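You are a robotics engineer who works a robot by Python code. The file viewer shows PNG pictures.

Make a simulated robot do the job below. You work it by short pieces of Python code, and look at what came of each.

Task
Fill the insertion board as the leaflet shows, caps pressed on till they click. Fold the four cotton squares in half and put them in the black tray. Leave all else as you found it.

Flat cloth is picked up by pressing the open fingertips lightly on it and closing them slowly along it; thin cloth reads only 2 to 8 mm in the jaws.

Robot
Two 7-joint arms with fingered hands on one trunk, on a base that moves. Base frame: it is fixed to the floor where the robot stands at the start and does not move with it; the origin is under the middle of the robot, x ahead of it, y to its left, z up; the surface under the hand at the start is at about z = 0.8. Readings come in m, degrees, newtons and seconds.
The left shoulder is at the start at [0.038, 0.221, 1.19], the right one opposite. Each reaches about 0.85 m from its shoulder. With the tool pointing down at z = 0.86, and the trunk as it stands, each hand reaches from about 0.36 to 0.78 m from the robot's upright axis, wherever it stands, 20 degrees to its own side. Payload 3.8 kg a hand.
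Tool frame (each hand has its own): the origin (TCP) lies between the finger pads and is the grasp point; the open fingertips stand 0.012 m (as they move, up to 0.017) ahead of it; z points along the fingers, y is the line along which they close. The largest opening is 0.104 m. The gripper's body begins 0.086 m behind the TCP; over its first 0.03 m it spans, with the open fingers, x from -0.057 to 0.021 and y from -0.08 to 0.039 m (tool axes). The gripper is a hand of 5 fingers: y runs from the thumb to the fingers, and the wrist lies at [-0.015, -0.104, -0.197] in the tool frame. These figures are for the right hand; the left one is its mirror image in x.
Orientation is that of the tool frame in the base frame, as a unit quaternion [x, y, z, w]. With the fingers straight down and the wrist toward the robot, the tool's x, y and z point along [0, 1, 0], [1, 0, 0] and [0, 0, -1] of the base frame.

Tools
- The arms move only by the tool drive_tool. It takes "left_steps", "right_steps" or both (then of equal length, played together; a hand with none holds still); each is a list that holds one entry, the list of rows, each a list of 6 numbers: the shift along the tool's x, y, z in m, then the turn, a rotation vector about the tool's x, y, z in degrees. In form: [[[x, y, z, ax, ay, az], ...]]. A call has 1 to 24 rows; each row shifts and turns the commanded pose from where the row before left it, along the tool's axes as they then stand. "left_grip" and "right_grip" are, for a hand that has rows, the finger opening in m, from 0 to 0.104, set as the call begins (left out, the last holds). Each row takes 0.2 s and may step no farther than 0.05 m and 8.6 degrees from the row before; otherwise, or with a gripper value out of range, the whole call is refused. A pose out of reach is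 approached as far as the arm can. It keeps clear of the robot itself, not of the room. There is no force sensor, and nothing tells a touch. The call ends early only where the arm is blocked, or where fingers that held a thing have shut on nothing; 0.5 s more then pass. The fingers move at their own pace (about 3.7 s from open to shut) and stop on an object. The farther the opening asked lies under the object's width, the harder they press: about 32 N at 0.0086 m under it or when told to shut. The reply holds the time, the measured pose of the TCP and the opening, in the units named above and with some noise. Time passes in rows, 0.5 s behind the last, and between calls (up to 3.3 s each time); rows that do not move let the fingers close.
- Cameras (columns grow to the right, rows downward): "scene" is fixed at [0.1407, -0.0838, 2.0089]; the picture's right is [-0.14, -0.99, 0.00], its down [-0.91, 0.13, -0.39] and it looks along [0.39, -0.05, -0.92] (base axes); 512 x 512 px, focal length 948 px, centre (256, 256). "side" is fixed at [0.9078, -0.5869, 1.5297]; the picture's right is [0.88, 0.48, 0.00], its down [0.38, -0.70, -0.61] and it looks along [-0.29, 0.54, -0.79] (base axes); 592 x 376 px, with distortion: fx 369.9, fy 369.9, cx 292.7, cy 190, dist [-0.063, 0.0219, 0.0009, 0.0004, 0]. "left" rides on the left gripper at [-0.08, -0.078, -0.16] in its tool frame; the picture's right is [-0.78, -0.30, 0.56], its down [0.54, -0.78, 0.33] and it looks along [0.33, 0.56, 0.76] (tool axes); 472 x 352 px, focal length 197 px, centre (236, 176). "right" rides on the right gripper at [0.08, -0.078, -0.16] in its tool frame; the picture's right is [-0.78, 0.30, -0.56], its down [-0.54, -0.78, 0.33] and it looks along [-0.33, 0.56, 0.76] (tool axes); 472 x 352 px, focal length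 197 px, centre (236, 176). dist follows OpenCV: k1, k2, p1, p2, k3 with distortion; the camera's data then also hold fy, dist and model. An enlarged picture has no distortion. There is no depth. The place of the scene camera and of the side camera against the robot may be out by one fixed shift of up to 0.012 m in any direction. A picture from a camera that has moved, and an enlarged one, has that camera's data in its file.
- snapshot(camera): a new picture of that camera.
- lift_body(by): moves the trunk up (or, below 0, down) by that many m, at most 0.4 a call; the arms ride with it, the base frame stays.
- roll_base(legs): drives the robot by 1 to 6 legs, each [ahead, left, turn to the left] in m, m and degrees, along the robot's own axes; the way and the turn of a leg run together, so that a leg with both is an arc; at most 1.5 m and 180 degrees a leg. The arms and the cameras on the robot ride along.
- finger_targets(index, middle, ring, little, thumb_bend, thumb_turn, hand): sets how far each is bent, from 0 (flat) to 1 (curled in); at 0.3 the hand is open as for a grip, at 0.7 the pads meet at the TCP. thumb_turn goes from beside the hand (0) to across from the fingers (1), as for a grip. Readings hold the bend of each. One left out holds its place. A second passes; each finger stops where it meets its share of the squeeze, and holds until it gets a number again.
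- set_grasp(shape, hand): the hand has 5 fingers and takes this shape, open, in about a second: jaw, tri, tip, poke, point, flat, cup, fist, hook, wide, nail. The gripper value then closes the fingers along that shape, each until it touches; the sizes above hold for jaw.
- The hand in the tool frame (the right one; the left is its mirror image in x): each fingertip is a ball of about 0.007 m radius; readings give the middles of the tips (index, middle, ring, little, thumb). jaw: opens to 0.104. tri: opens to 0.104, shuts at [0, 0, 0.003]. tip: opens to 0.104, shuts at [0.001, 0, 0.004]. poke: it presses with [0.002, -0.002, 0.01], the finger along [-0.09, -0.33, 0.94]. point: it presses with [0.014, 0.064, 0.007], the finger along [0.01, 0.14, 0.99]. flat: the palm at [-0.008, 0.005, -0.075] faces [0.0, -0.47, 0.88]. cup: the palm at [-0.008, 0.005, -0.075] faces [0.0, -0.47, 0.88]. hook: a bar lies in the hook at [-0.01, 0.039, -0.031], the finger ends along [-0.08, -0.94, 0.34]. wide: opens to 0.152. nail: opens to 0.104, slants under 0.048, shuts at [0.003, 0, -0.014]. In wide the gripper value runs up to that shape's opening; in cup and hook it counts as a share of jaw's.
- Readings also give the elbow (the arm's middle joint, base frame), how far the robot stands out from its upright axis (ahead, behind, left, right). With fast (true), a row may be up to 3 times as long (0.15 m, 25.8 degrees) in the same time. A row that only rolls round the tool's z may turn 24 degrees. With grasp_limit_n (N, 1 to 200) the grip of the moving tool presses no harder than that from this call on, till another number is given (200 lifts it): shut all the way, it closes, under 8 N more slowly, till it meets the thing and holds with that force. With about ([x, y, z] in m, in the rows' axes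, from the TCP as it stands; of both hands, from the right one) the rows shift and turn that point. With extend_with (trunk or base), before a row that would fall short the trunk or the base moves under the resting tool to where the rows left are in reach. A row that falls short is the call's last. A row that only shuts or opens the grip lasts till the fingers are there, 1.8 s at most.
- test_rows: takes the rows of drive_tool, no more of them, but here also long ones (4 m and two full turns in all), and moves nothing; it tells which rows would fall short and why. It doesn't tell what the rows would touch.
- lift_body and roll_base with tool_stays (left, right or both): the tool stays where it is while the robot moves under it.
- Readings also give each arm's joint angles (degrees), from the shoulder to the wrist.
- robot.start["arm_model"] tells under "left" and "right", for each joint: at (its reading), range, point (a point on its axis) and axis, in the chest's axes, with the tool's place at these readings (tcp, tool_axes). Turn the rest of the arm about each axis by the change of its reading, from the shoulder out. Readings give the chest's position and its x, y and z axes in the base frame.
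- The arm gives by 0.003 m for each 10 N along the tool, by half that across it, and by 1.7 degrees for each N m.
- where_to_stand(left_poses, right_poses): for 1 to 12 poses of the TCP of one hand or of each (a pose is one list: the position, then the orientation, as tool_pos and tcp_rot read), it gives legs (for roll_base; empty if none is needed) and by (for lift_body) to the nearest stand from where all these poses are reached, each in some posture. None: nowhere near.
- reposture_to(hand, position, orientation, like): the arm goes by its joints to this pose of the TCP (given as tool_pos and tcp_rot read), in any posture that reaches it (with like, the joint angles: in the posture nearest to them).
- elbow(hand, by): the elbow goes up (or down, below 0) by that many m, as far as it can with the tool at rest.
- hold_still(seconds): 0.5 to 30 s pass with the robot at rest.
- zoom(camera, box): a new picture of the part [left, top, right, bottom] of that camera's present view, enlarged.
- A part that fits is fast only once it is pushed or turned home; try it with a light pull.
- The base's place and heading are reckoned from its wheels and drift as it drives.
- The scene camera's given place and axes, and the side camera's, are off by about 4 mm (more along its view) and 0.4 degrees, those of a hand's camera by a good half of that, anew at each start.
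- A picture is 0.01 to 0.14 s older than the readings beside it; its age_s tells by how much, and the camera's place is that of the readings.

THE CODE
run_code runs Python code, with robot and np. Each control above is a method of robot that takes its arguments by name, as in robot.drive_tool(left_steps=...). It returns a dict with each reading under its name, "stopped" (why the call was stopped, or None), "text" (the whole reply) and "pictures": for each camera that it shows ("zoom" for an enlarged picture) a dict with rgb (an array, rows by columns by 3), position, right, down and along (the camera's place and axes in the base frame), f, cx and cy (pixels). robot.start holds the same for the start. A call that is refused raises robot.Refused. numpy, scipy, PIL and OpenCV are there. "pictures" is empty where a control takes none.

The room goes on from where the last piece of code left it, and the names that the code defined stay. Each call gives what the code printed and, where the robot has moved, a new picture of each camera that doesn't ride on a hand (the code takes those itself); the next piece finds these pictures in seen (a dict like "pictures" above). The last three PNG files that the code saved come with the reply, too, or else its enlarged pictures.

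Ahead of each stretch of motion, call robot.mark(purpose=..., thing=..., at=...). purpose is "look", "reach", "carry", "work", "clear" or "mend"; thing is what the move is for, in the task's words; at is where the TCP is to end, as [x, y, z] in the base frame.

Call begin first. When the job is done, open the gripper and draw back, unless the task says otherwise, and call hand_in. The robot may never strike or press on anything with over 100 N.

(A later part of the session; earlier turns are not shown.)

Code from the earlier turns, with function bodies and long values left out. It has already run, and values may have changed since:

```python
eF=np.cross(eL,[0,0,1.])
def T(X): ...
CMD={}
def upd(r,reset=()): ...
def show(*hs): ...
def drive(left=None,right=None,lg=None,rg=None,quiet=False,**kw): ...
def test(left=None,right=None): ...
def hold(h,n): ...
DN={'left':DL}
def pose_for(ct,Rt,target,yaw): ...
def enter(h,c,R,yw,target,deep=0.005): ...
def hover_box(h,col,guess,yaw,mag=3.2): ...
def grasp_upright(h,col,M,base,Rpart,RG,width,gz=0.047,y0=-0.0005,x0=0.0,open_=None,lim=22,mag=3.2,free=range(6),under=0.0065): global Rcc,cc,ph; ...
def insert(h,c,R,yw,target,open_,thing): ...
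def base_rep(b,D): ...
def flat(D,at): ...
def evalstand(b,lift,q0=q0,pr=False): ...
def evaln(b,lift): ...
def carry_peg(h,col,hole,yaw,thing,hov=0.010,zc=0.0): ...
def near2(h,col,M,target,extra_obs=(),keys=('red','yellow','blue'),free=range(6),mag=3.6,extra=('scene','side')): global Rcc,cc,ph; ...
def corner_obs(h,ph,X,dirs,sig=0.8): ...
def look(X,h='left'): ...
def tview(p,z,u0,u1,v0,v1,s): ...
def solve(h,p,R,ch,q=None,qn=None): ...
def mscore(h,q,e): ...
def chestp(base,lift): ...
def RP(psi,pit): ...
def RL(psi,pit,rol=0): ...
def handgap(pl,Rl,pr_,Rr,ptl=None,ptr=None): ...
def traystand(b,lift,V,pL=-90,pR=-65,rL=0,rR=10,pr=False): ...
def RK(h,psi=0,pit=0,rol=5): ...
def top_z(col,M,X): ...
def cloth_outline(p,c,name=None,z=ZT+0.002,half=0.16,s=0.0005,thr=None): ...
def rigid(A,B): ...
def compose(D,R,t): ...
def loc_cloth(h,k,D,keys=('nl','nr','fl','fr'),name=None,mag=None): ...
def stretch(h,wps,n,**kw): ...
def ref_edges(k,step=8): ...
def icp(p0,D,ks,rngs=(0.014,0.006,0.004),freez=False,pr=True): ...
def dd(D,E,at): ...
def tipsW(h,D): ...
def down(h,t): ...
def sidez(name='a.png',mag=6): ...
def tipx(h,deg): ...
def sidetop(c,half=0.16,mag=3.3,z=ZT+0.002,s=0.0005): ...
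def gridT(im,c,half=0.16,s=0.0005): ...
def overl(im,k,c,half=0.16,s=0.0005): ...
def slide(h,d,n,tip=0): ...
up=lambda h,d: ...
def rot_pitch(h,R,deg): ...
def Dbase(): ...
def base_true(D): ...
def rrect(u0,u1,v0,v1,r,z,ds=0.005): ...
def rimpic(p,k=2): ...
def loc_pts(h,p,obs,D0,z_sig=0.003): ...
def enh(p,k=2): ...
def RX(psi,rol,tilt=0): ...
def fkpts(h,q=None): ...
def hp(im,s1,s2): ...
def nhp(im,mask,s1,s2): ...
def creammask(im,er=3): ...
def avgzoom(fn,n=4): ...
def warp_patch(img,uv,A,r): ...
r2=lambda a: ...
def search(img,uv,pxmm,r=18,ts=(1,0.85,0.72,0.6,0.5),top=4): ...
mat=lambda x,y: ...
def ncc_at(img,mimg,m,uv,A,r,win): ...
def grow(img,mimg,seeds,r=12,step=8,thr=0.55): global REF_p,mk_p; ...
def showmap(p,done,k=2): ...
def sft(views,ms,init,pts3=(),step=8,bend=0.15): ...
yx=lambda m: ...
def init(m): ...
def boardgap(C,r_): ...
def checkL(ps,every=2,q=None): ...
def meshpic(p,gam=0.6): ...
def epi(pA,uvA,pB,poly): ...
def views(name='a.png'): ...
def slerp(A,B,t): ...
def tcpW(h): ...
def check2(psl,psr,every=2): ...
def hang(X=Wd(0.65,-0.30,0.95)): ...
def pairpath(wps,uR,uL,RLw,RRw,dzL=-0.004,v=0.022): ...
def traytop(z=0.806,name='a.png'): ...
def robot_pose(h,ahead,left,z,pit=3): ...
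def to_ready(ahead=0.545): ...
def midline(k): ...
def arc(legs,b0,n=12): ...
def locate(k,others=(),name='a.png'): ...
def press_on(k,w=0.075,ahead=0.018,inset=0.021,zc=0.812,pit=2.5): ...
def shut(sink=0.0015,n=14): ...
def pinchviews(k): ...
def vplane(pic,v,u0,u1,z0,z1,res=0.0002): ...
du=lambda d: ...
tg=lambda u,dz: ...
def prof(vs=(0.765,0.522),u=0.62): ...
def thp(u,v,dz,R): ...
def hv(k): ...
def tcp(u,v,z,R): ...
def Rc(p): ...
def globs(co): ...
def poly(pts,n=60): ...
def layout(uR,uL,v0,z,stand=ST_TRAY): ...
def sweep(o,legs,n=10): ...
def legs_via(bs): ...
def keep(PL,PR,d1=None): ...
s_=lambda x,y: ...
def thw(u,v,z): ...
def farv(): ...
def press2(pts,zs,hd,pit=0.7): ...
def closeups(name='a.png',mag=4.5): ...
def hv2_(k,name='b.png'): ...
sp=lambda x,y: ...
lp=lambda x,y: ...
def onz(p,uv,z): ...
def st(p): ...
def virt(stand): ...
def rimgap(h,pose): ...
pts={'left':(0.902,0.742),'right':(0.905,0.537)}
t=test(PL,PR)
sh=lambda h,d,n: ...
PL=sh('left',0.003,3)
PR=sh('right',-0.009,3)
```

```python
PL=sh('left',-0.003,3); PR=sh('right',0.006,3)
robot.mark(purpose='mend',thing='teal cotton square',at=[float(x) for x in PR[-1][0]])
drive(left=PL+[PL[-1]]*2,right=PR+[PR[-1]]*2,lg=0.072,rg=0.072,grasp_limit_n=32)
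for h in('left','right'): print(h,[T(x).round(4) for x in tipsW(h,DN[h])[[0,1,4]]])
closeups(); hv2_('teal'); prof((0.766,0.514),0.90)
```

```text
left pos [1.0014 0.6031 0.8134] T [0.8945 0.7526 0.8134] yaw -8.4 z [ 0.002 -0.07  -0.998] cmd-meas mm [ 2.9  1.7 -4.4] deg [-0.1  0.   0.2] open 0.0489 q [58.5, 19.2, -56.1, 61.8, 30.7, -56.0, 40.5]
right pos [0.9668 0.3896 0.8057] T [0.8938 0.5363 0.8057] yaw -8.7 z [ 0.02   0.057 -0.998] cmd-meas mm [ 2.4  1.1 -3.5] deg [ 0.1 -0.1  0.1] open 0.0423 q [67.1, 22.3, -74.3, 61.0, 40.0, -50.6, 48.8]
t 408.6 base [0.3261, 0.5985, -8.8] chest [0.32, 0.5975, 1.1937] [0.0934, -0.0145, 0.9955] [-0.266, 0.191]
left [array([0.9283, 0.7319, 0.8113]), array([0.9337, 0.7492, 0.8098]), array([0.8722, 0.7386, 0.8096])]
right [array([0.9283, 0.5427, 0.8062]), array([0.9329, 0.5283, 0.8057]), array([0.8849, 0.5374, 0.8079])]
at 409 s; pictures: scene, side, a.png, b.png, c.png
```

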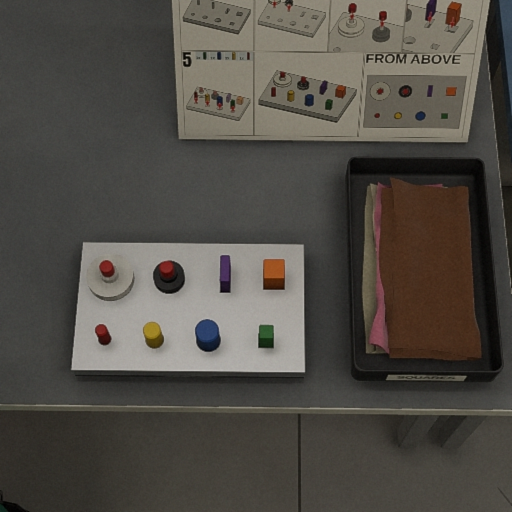

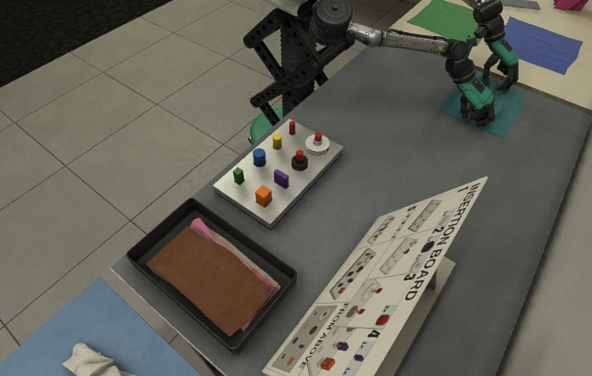

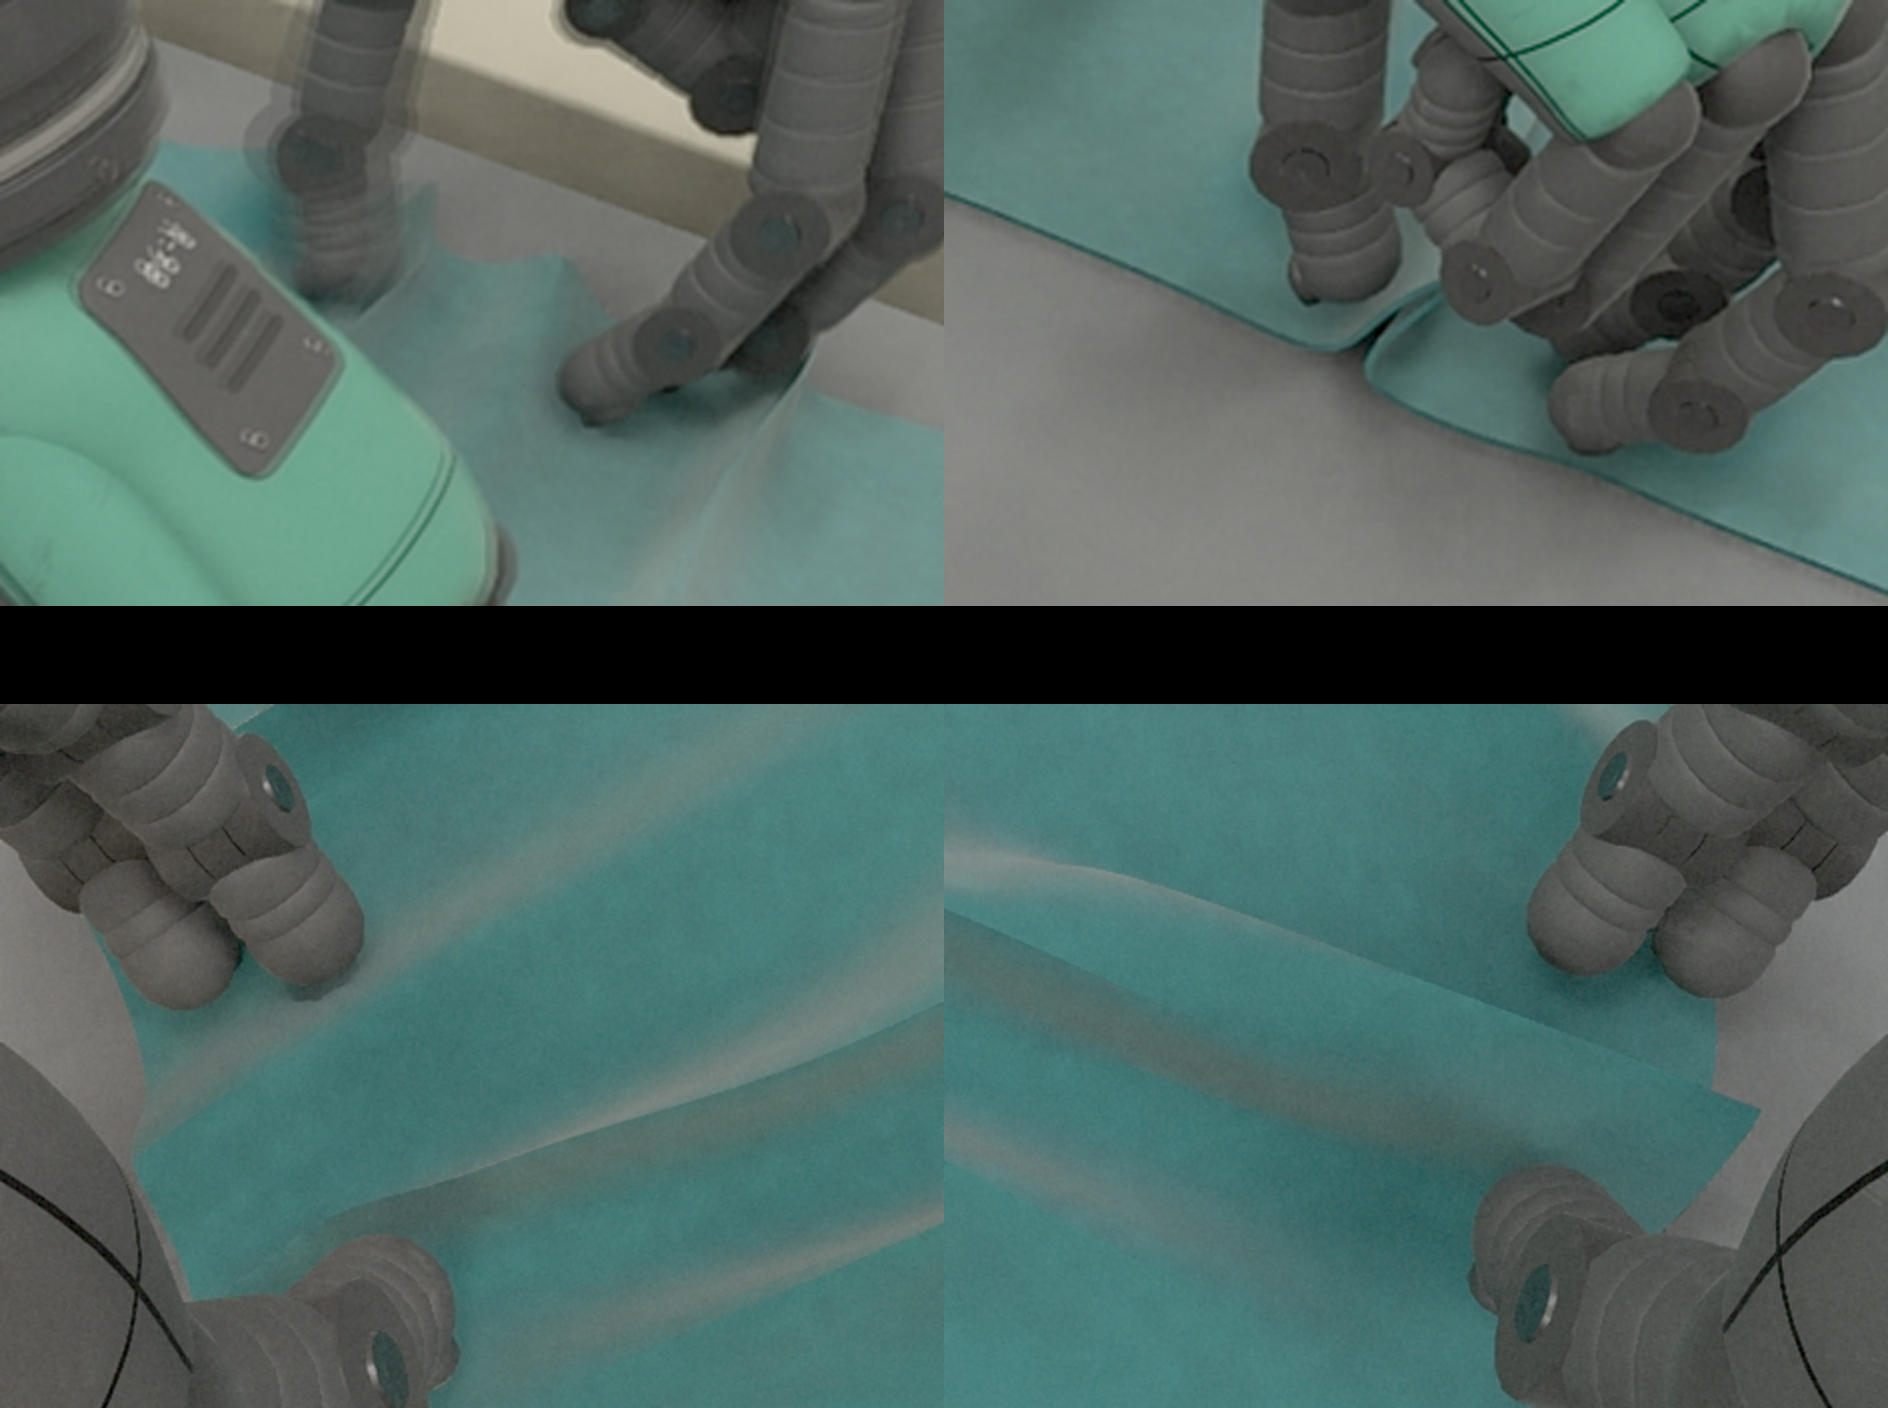

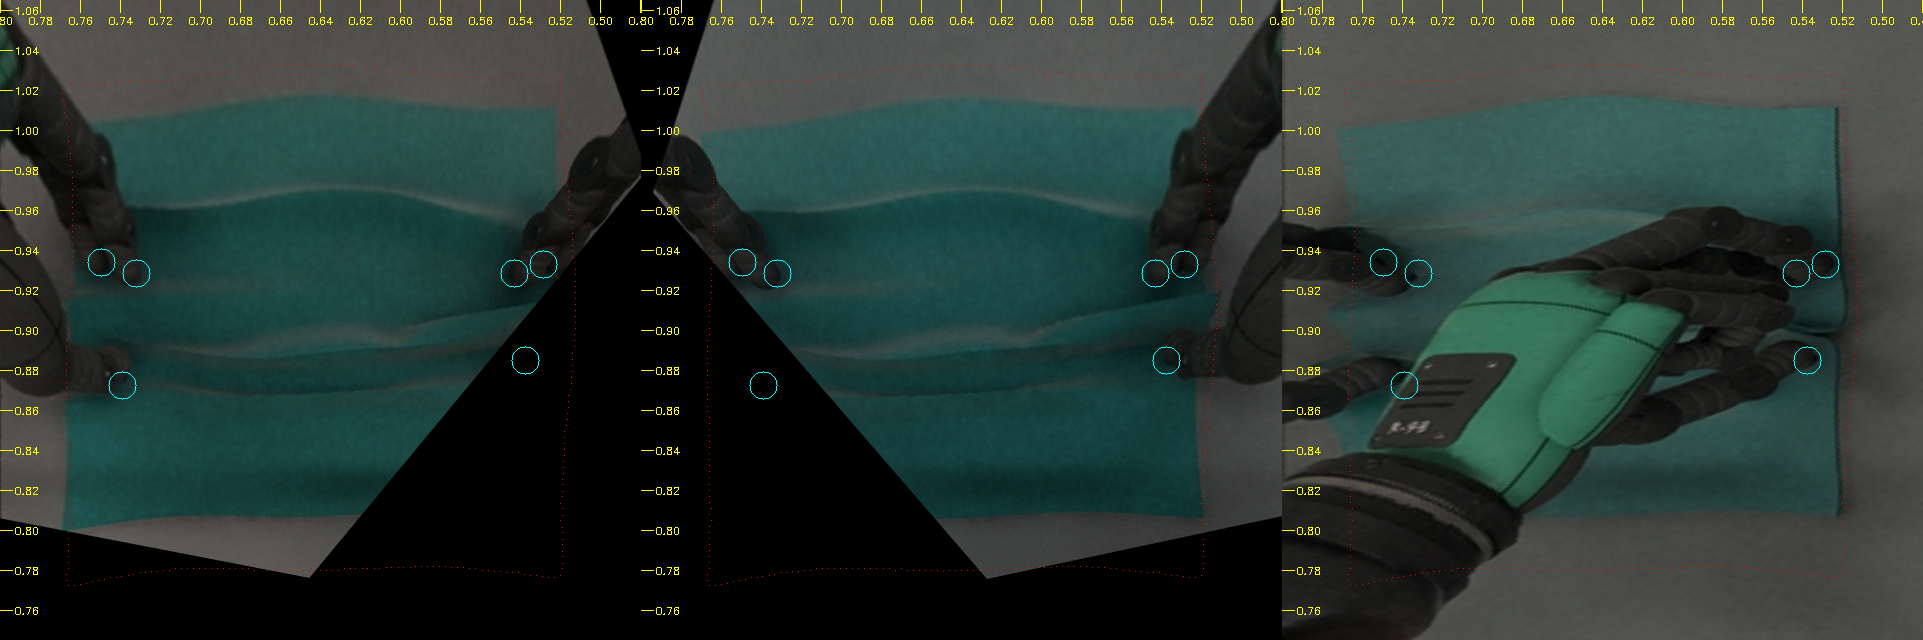

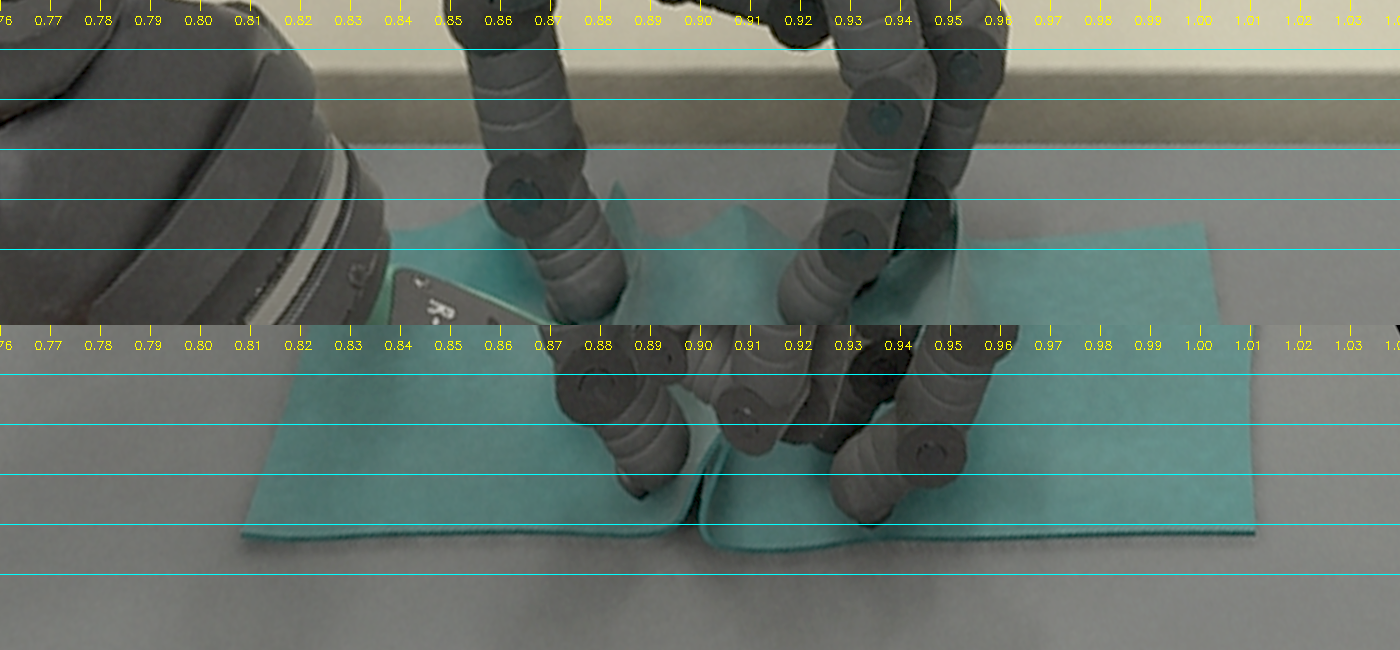

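```python
r=robot.snapshot(camera='side'); upd(r); show('left','right')
for h in('left','right'): print(h,[T(x).round(4) for x in tipsW(h,DN[h])[[0,1,4]]])
closeups(); hv2_('teal'); prof((0.766,0.514),0.90)
```

```text
left pos [1.0014 0.6031 0.8134] T [0.8945 0.7526 0.8134] yaw -8.4 z [ 0.002 -0.07  -0.998] cmd-meas mm [ 2.9  1.7 -4.4] deg [-0.1  0.   0.2] open 0.0489 q [58.5, 19.2, -56.1, 61.8, 30.7, -56.0, 40.5]
right pos [0.9668 0.3896 0.8057] T [0.8938 0.5363 0.8057] yaw -8.7 z [ 0.02   0.057 -0.998] cmd-meas mm [ 2.4  1.1 -3.5] deg [ 0.1 -0.1  0.1] open 0.0423 q [67.1, 22.3, -74.3, 61.0, 40.0, -50.6, 48.8]
t 408.6 base [0.3261, 0.5985, -8.8] chest [0.32, 0.5975, 1.1937] [0.0934, -0.0145, 0.9955] [-0.266, 0.191]
left [array([0.9283, 0.7319, 0.8113]), array([0.9337, 0.7492, 0.8098]), array([0.8722, 0.7386, 0.8096])]
right [array([0.9283, 0.5427, 0.8062]), array([0.9329, 0.5283, 0.8057]), array([0.8849, 0.5374, 0.8079])]
at 409 s; pictures: a.png, b.png, c.png
```

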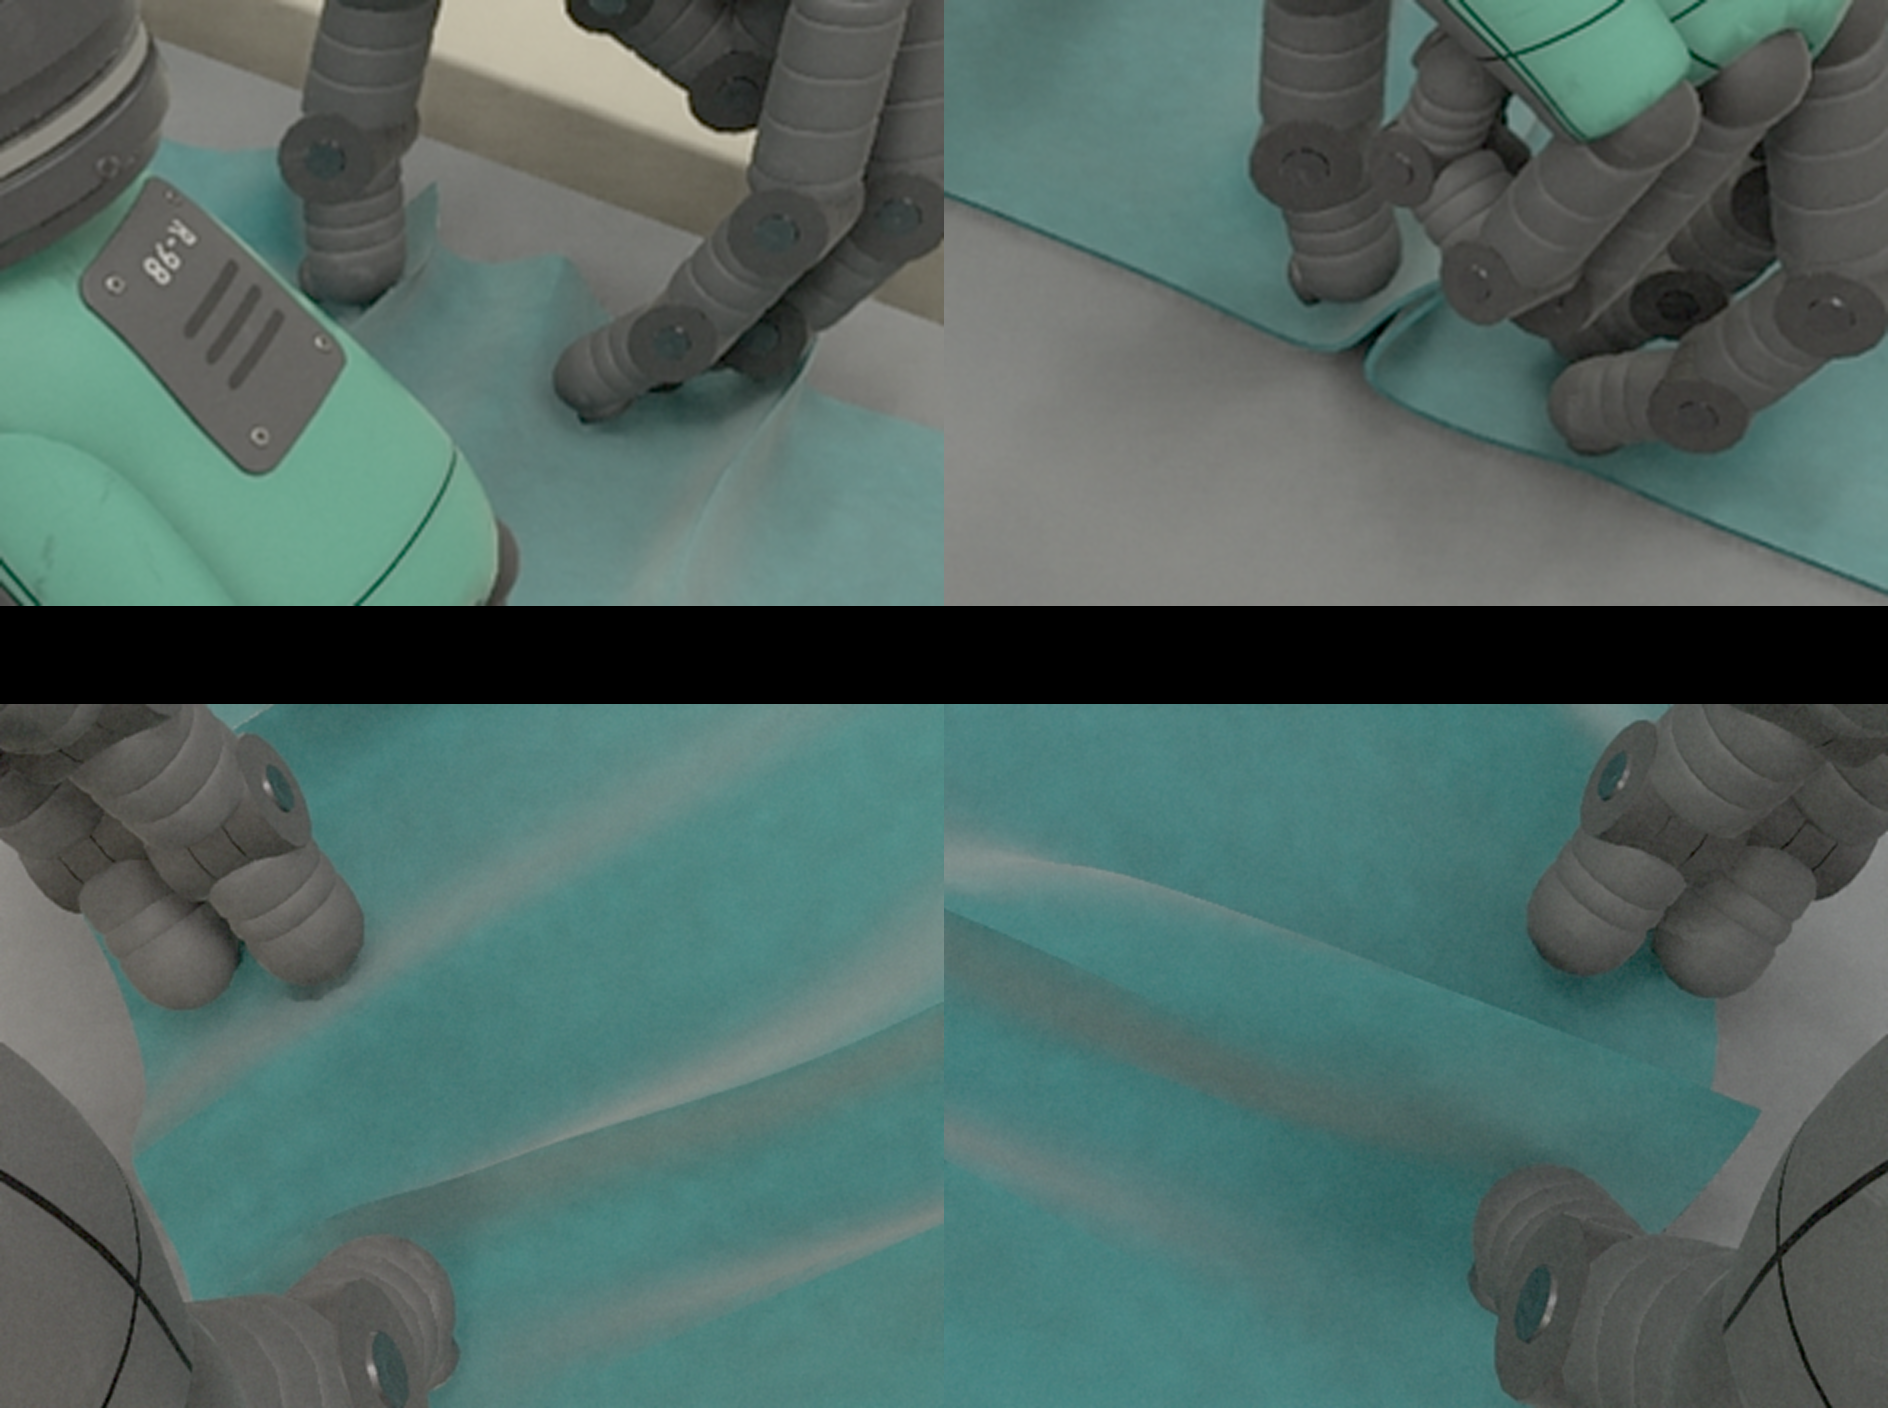

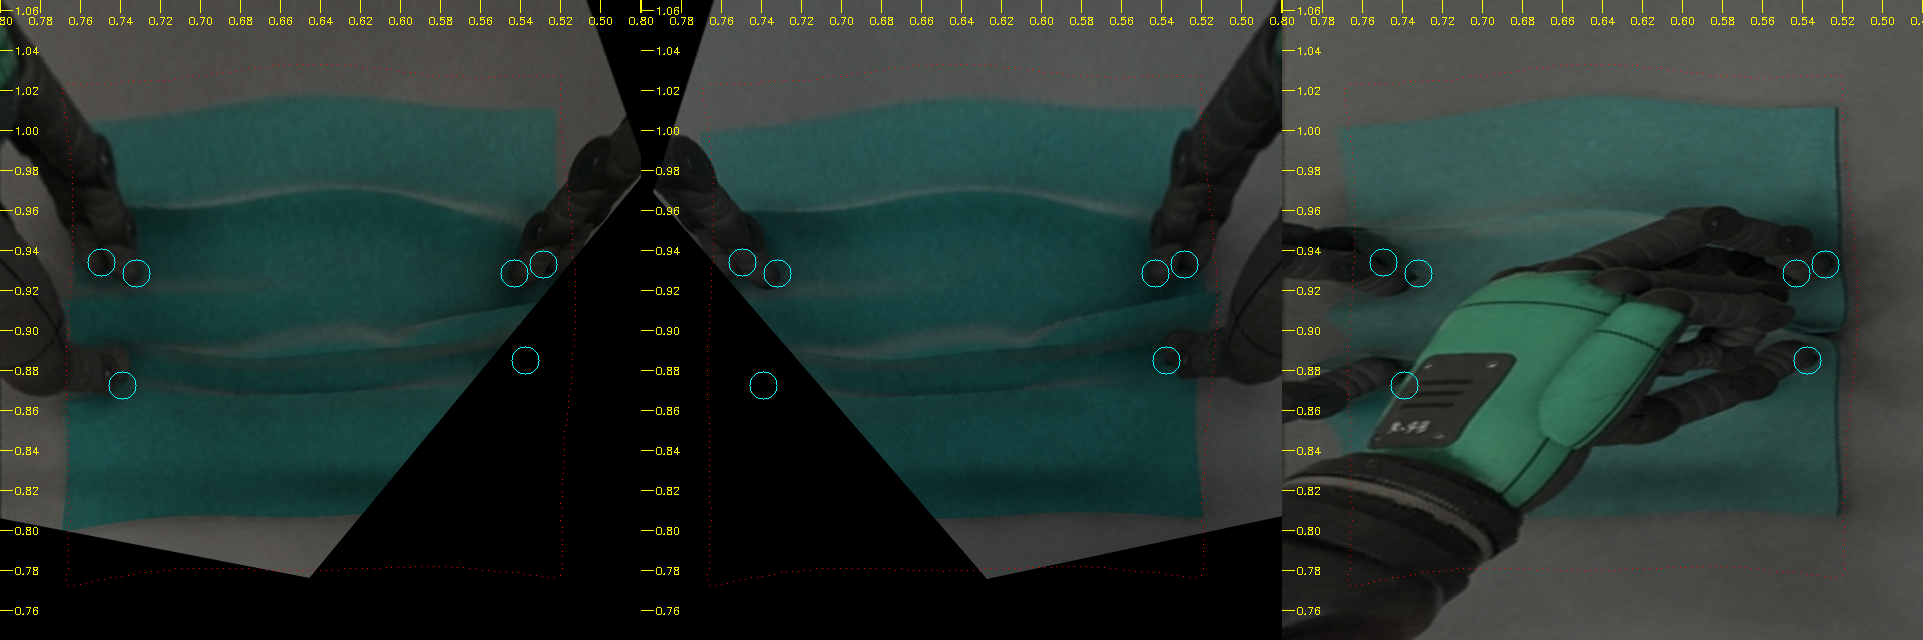

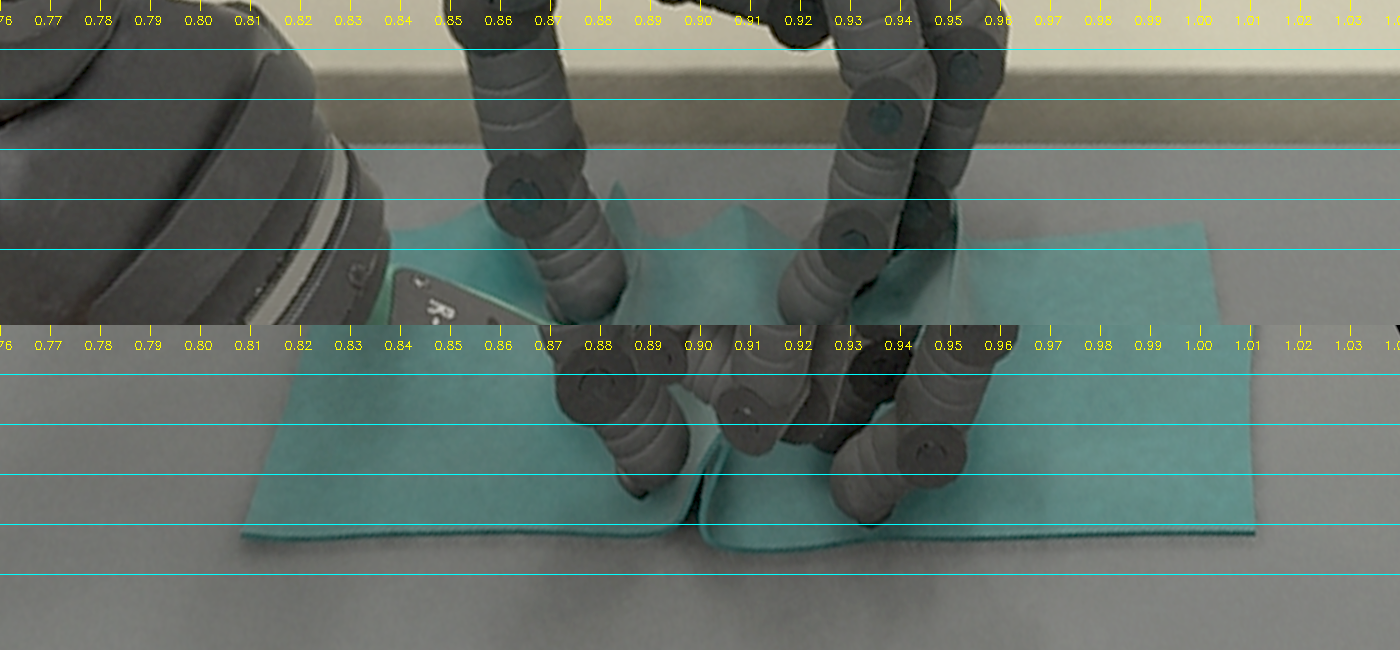

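```python
pl,Rl=CMD['left']
PL=[(pl+[0,0,0.006],Rl),(pl+[0,0,0.016],Rl),(pl+[0,0,0.026],Rl),(pl+[0,0,0.03],Rl)]
PR=hold('right',2)+sh('right',0.005,6); PR=PR+[PR[-1]]*3
check2(PL+[PL[-1]]*7,PR,5)
robot.mark(purpose='mend',thing='teal cotton square',at=[float(x) for x in PR[-1][0]])
drive(left=PL,right=PR,lg=0.05,rg=0,grasp_limit_n=12)
for h in('left','right'): print(h,[T(x).round(4) for x in tipsW(h,DN[h])[[0,1,4]]])
closeups(); hv2_('teal'); prof((0.766,0.514),0.90)
```

```text
0 l [0.902 0.742 0.815] e0.000 m42 q2 19 brd 0.50 r [0.902 0.537 0.806] e0.000 m44 q2 21 brd 0.20  gap 0.016 dist 0.205
5 l [0.902 0.742 0.839] e0.000 m43 q2 20 brd 0.51 r [0.905 0.537 0.806] e0.000 m44 q2 21 brd 0.20  gap 0.025 dist 0.208
10 l [0.902 0.742 0.839] e0.000 m43 q2 20 brd 0.51 r [0.907 0.537 0.806] e0.000 m43 q2 20 brd 0.20  gap 0.025 dist 0.208
left pos [1.004  0.6044 0.8397] T [0.8969 0.7543 0.8397] yaw -8.4 z [ 0.006 -0.071 -0.997] cmd-meas mm [ 0.3  0.4 -0.7] deg [0.  0.2 0.2] open 0.0498 q [60.3, 21.0, -56.5, 65.3, 32.3, -59.0, 41.0]
right pos [0.9736 0.3893 0.8053] T [0.9006 0.5371 0.8053] yaw -8.6 z [ 0.023  0.059 -0.998] cmd-meas mm [ 0.6  0.7 -3.1] deg [-0.   0.1 -0. ] open 0.0093 q [67.4, 21.4, -74.1, 59.0, 40.4, -49.9, 47.8]
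t 412.4 base [0.3265, 0.5984, -8.8] chest [0.3223, 0.5974, 1.1945] [0.0945, -0.0145, 0.9954] [-0.266, 0.191]
left [array([0.9334, 0.7332, 0.8361]), array([0.9338, 0.7508, 0.835 ]), array([0.8691, 0.7411, 0.8348])]
right [array([0.9155, 0.5455, 0.8064]), array([0.9178, 0.5274, 0.8058]), array([0.9017, 0.5371, 0.8078])]
at 412 s; pictures: scene, side, a.png, b.png, c.png
```

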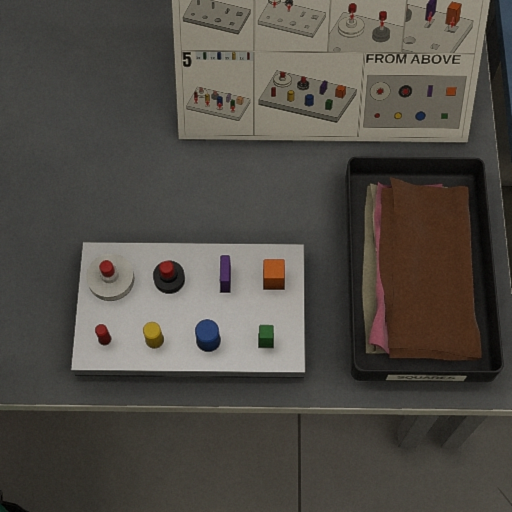

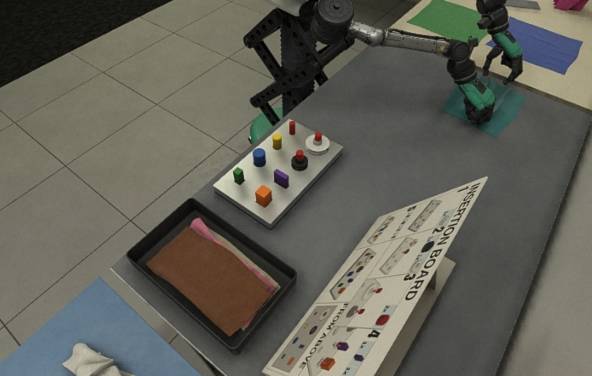

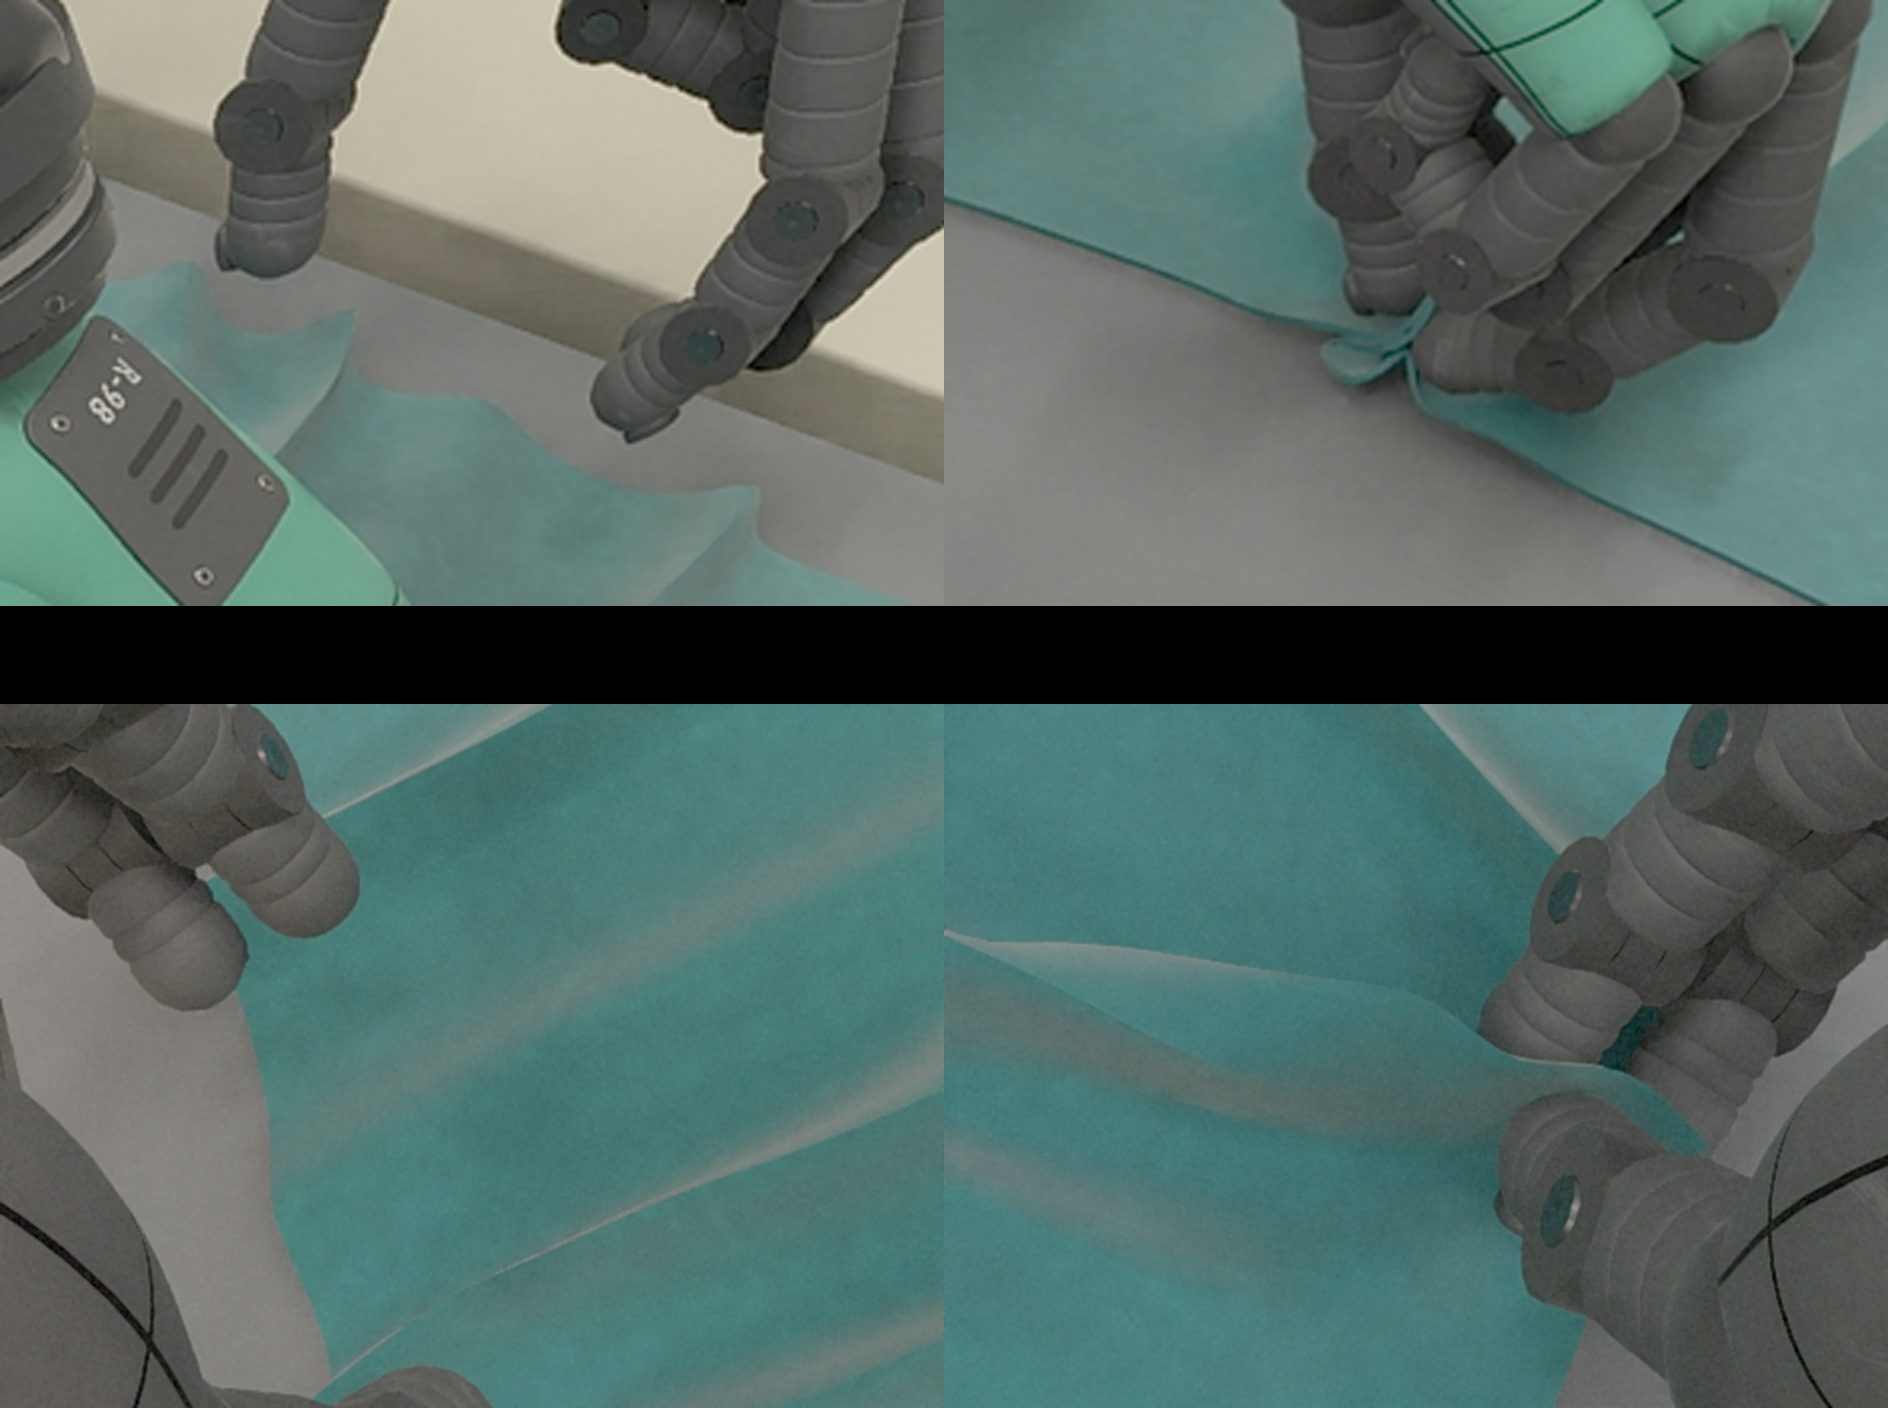

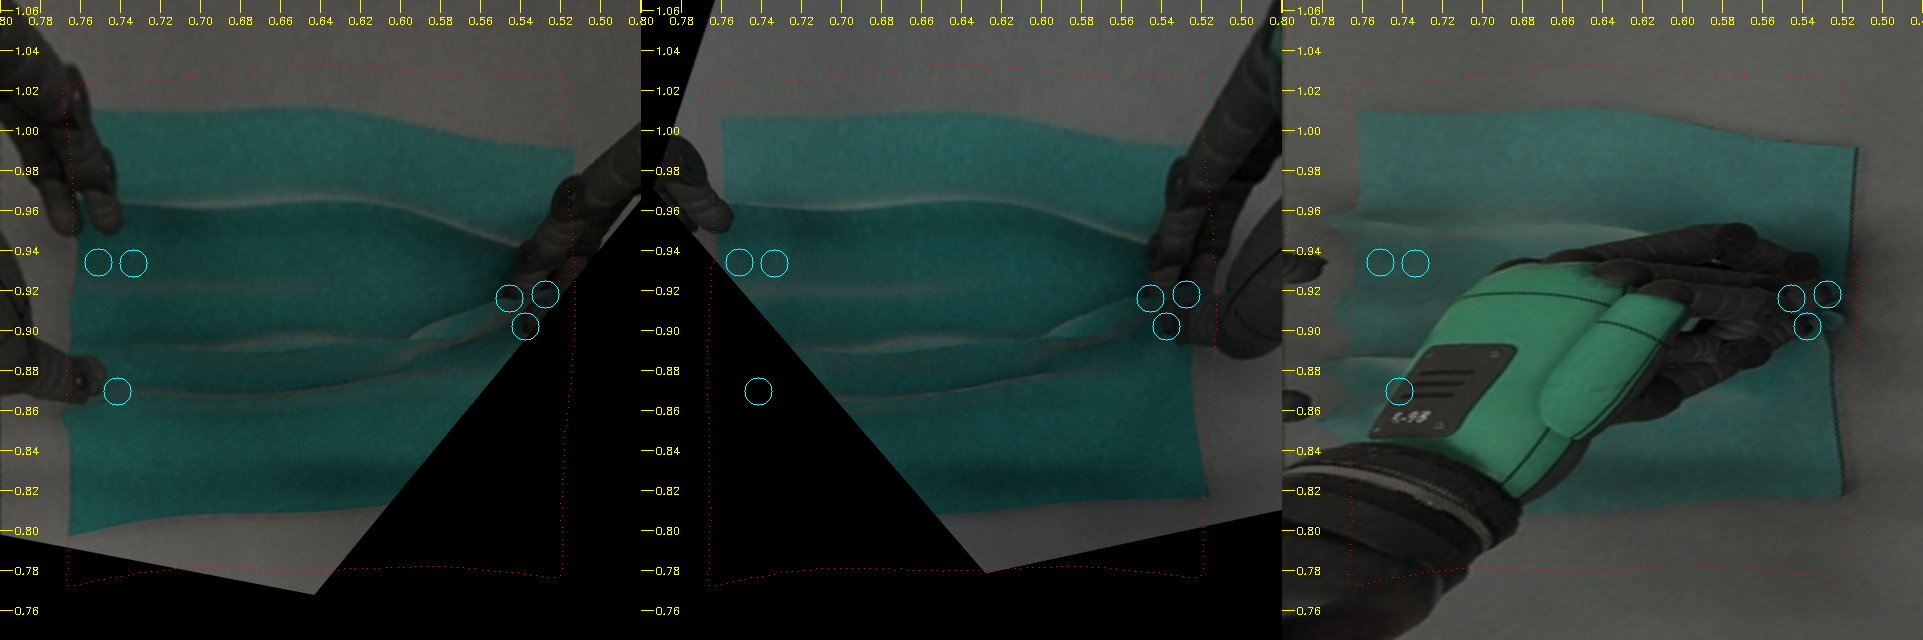

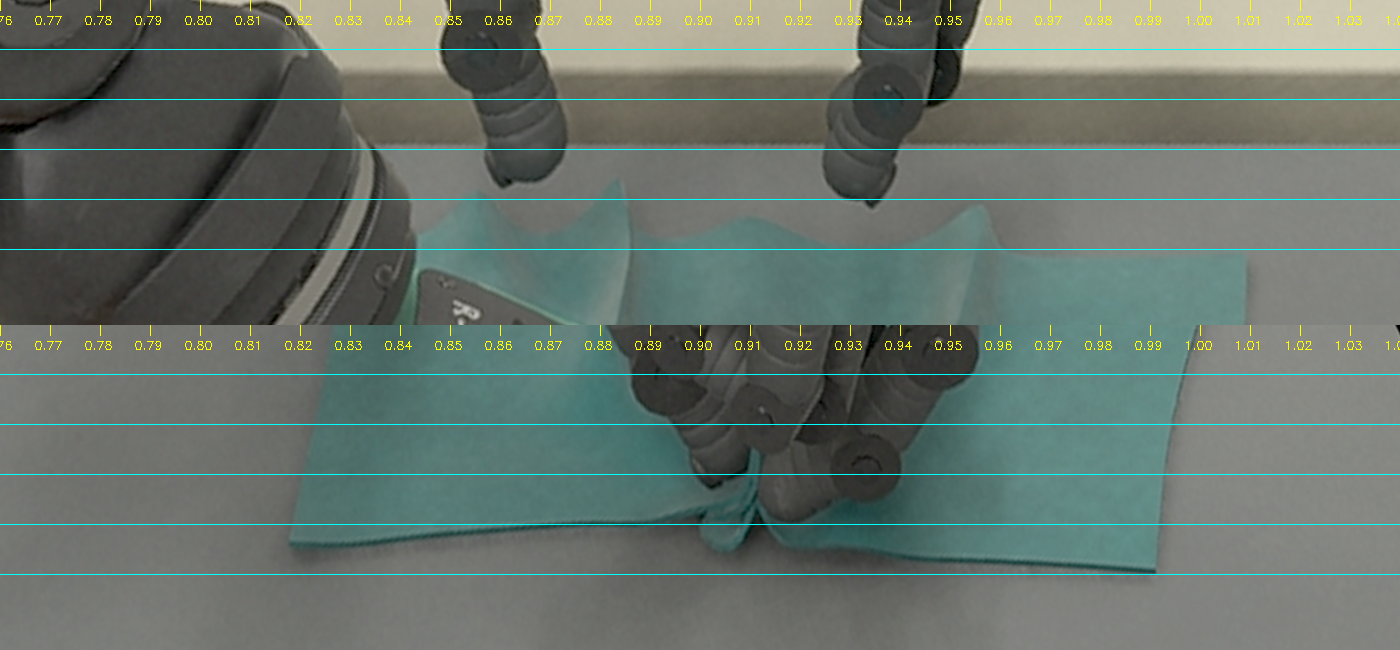

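```python
pr,Rr=CMD['right']; pl,Rl=CMD['left']
dz=[0.005,0.013,0.023,0.034,0.045,0.055,0.062]
PR=[(pr+[0,0,d],Rr) for d in dz]; PL=[(pl+[0,0,d*0.3],Rl) for d in dz]
check2(PL,PR,2)
robot.mark(purpose='mend',thing='teal cotton square',at=[float(x) for x in PR[-1][0]])
drive(left=PL,right=PR)
closeups(); hv2_('teal'); prof((0.766,0.514),0.90)
```

```text
0 l [0.902 0.742 0.84 ] e0.000 m44 q2 21 brd 0.51 r [0.907 0.537 0.811] e0.000 m44 q2 21 brd 0.20  gap 0.023 dist 0.207
2 l [0.902 0.742 0.846] e0.000 m44 q2 21 brd 0.51 r [0.907 0.537 0.829] e0.000 m45 q2 22 brd 0.20  gap 0.018 dist 0.206
4 l [0.902 0.742 0.852] e0.000 m44 q2 21 brd 0.51 r [0.907 0.537 0.851] e0.000 m47 q2 24 brd 0.20  gap 0.016 dist 0.205
6 l [0.902 0.742 0.857] e0.000 m45 q2 22 brd 0.51 r [0.907 0.537 0.868] e0.000 m47 q2 24 brd 0.21  gap 0.017 dist 0.205
left pos [1.0034 0.6044 0.8582] T [0.8963 0.7542 0.8582] yaw -8.4 z [ 0.006 -0.071 -0.997] cmd-meas mm [ 0.9  0.4 -0.6] deg [0.  0.2 0.2] open 0.0498 q [61.2, 21.9, -55.7, 67.8, 32.9, -61.6, 41.0]
right pos [0.9734 0.3899 0.8644] T [0.9003 0.5376 0.8644] yaw -8.8 z [ 0.02   0.057 -0.998] cmd-meas mm [ 0.8  0.1 -0.2] deg [ 0.1 -0.1  0.1] open 0.0063 q [70.8, 24.4, -71.4, 66.5, 42.3, -57.7, 47.4]
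t 414.9 base [0.3266, 0.5984, -8.8] chest [0.3233, 0.5972, 1.1943] [0.0954, -0.0147, 0.9953] [-0.266, 0.191]
at 421 s; pictures: scene, side, a.png, b.png, c.png
```

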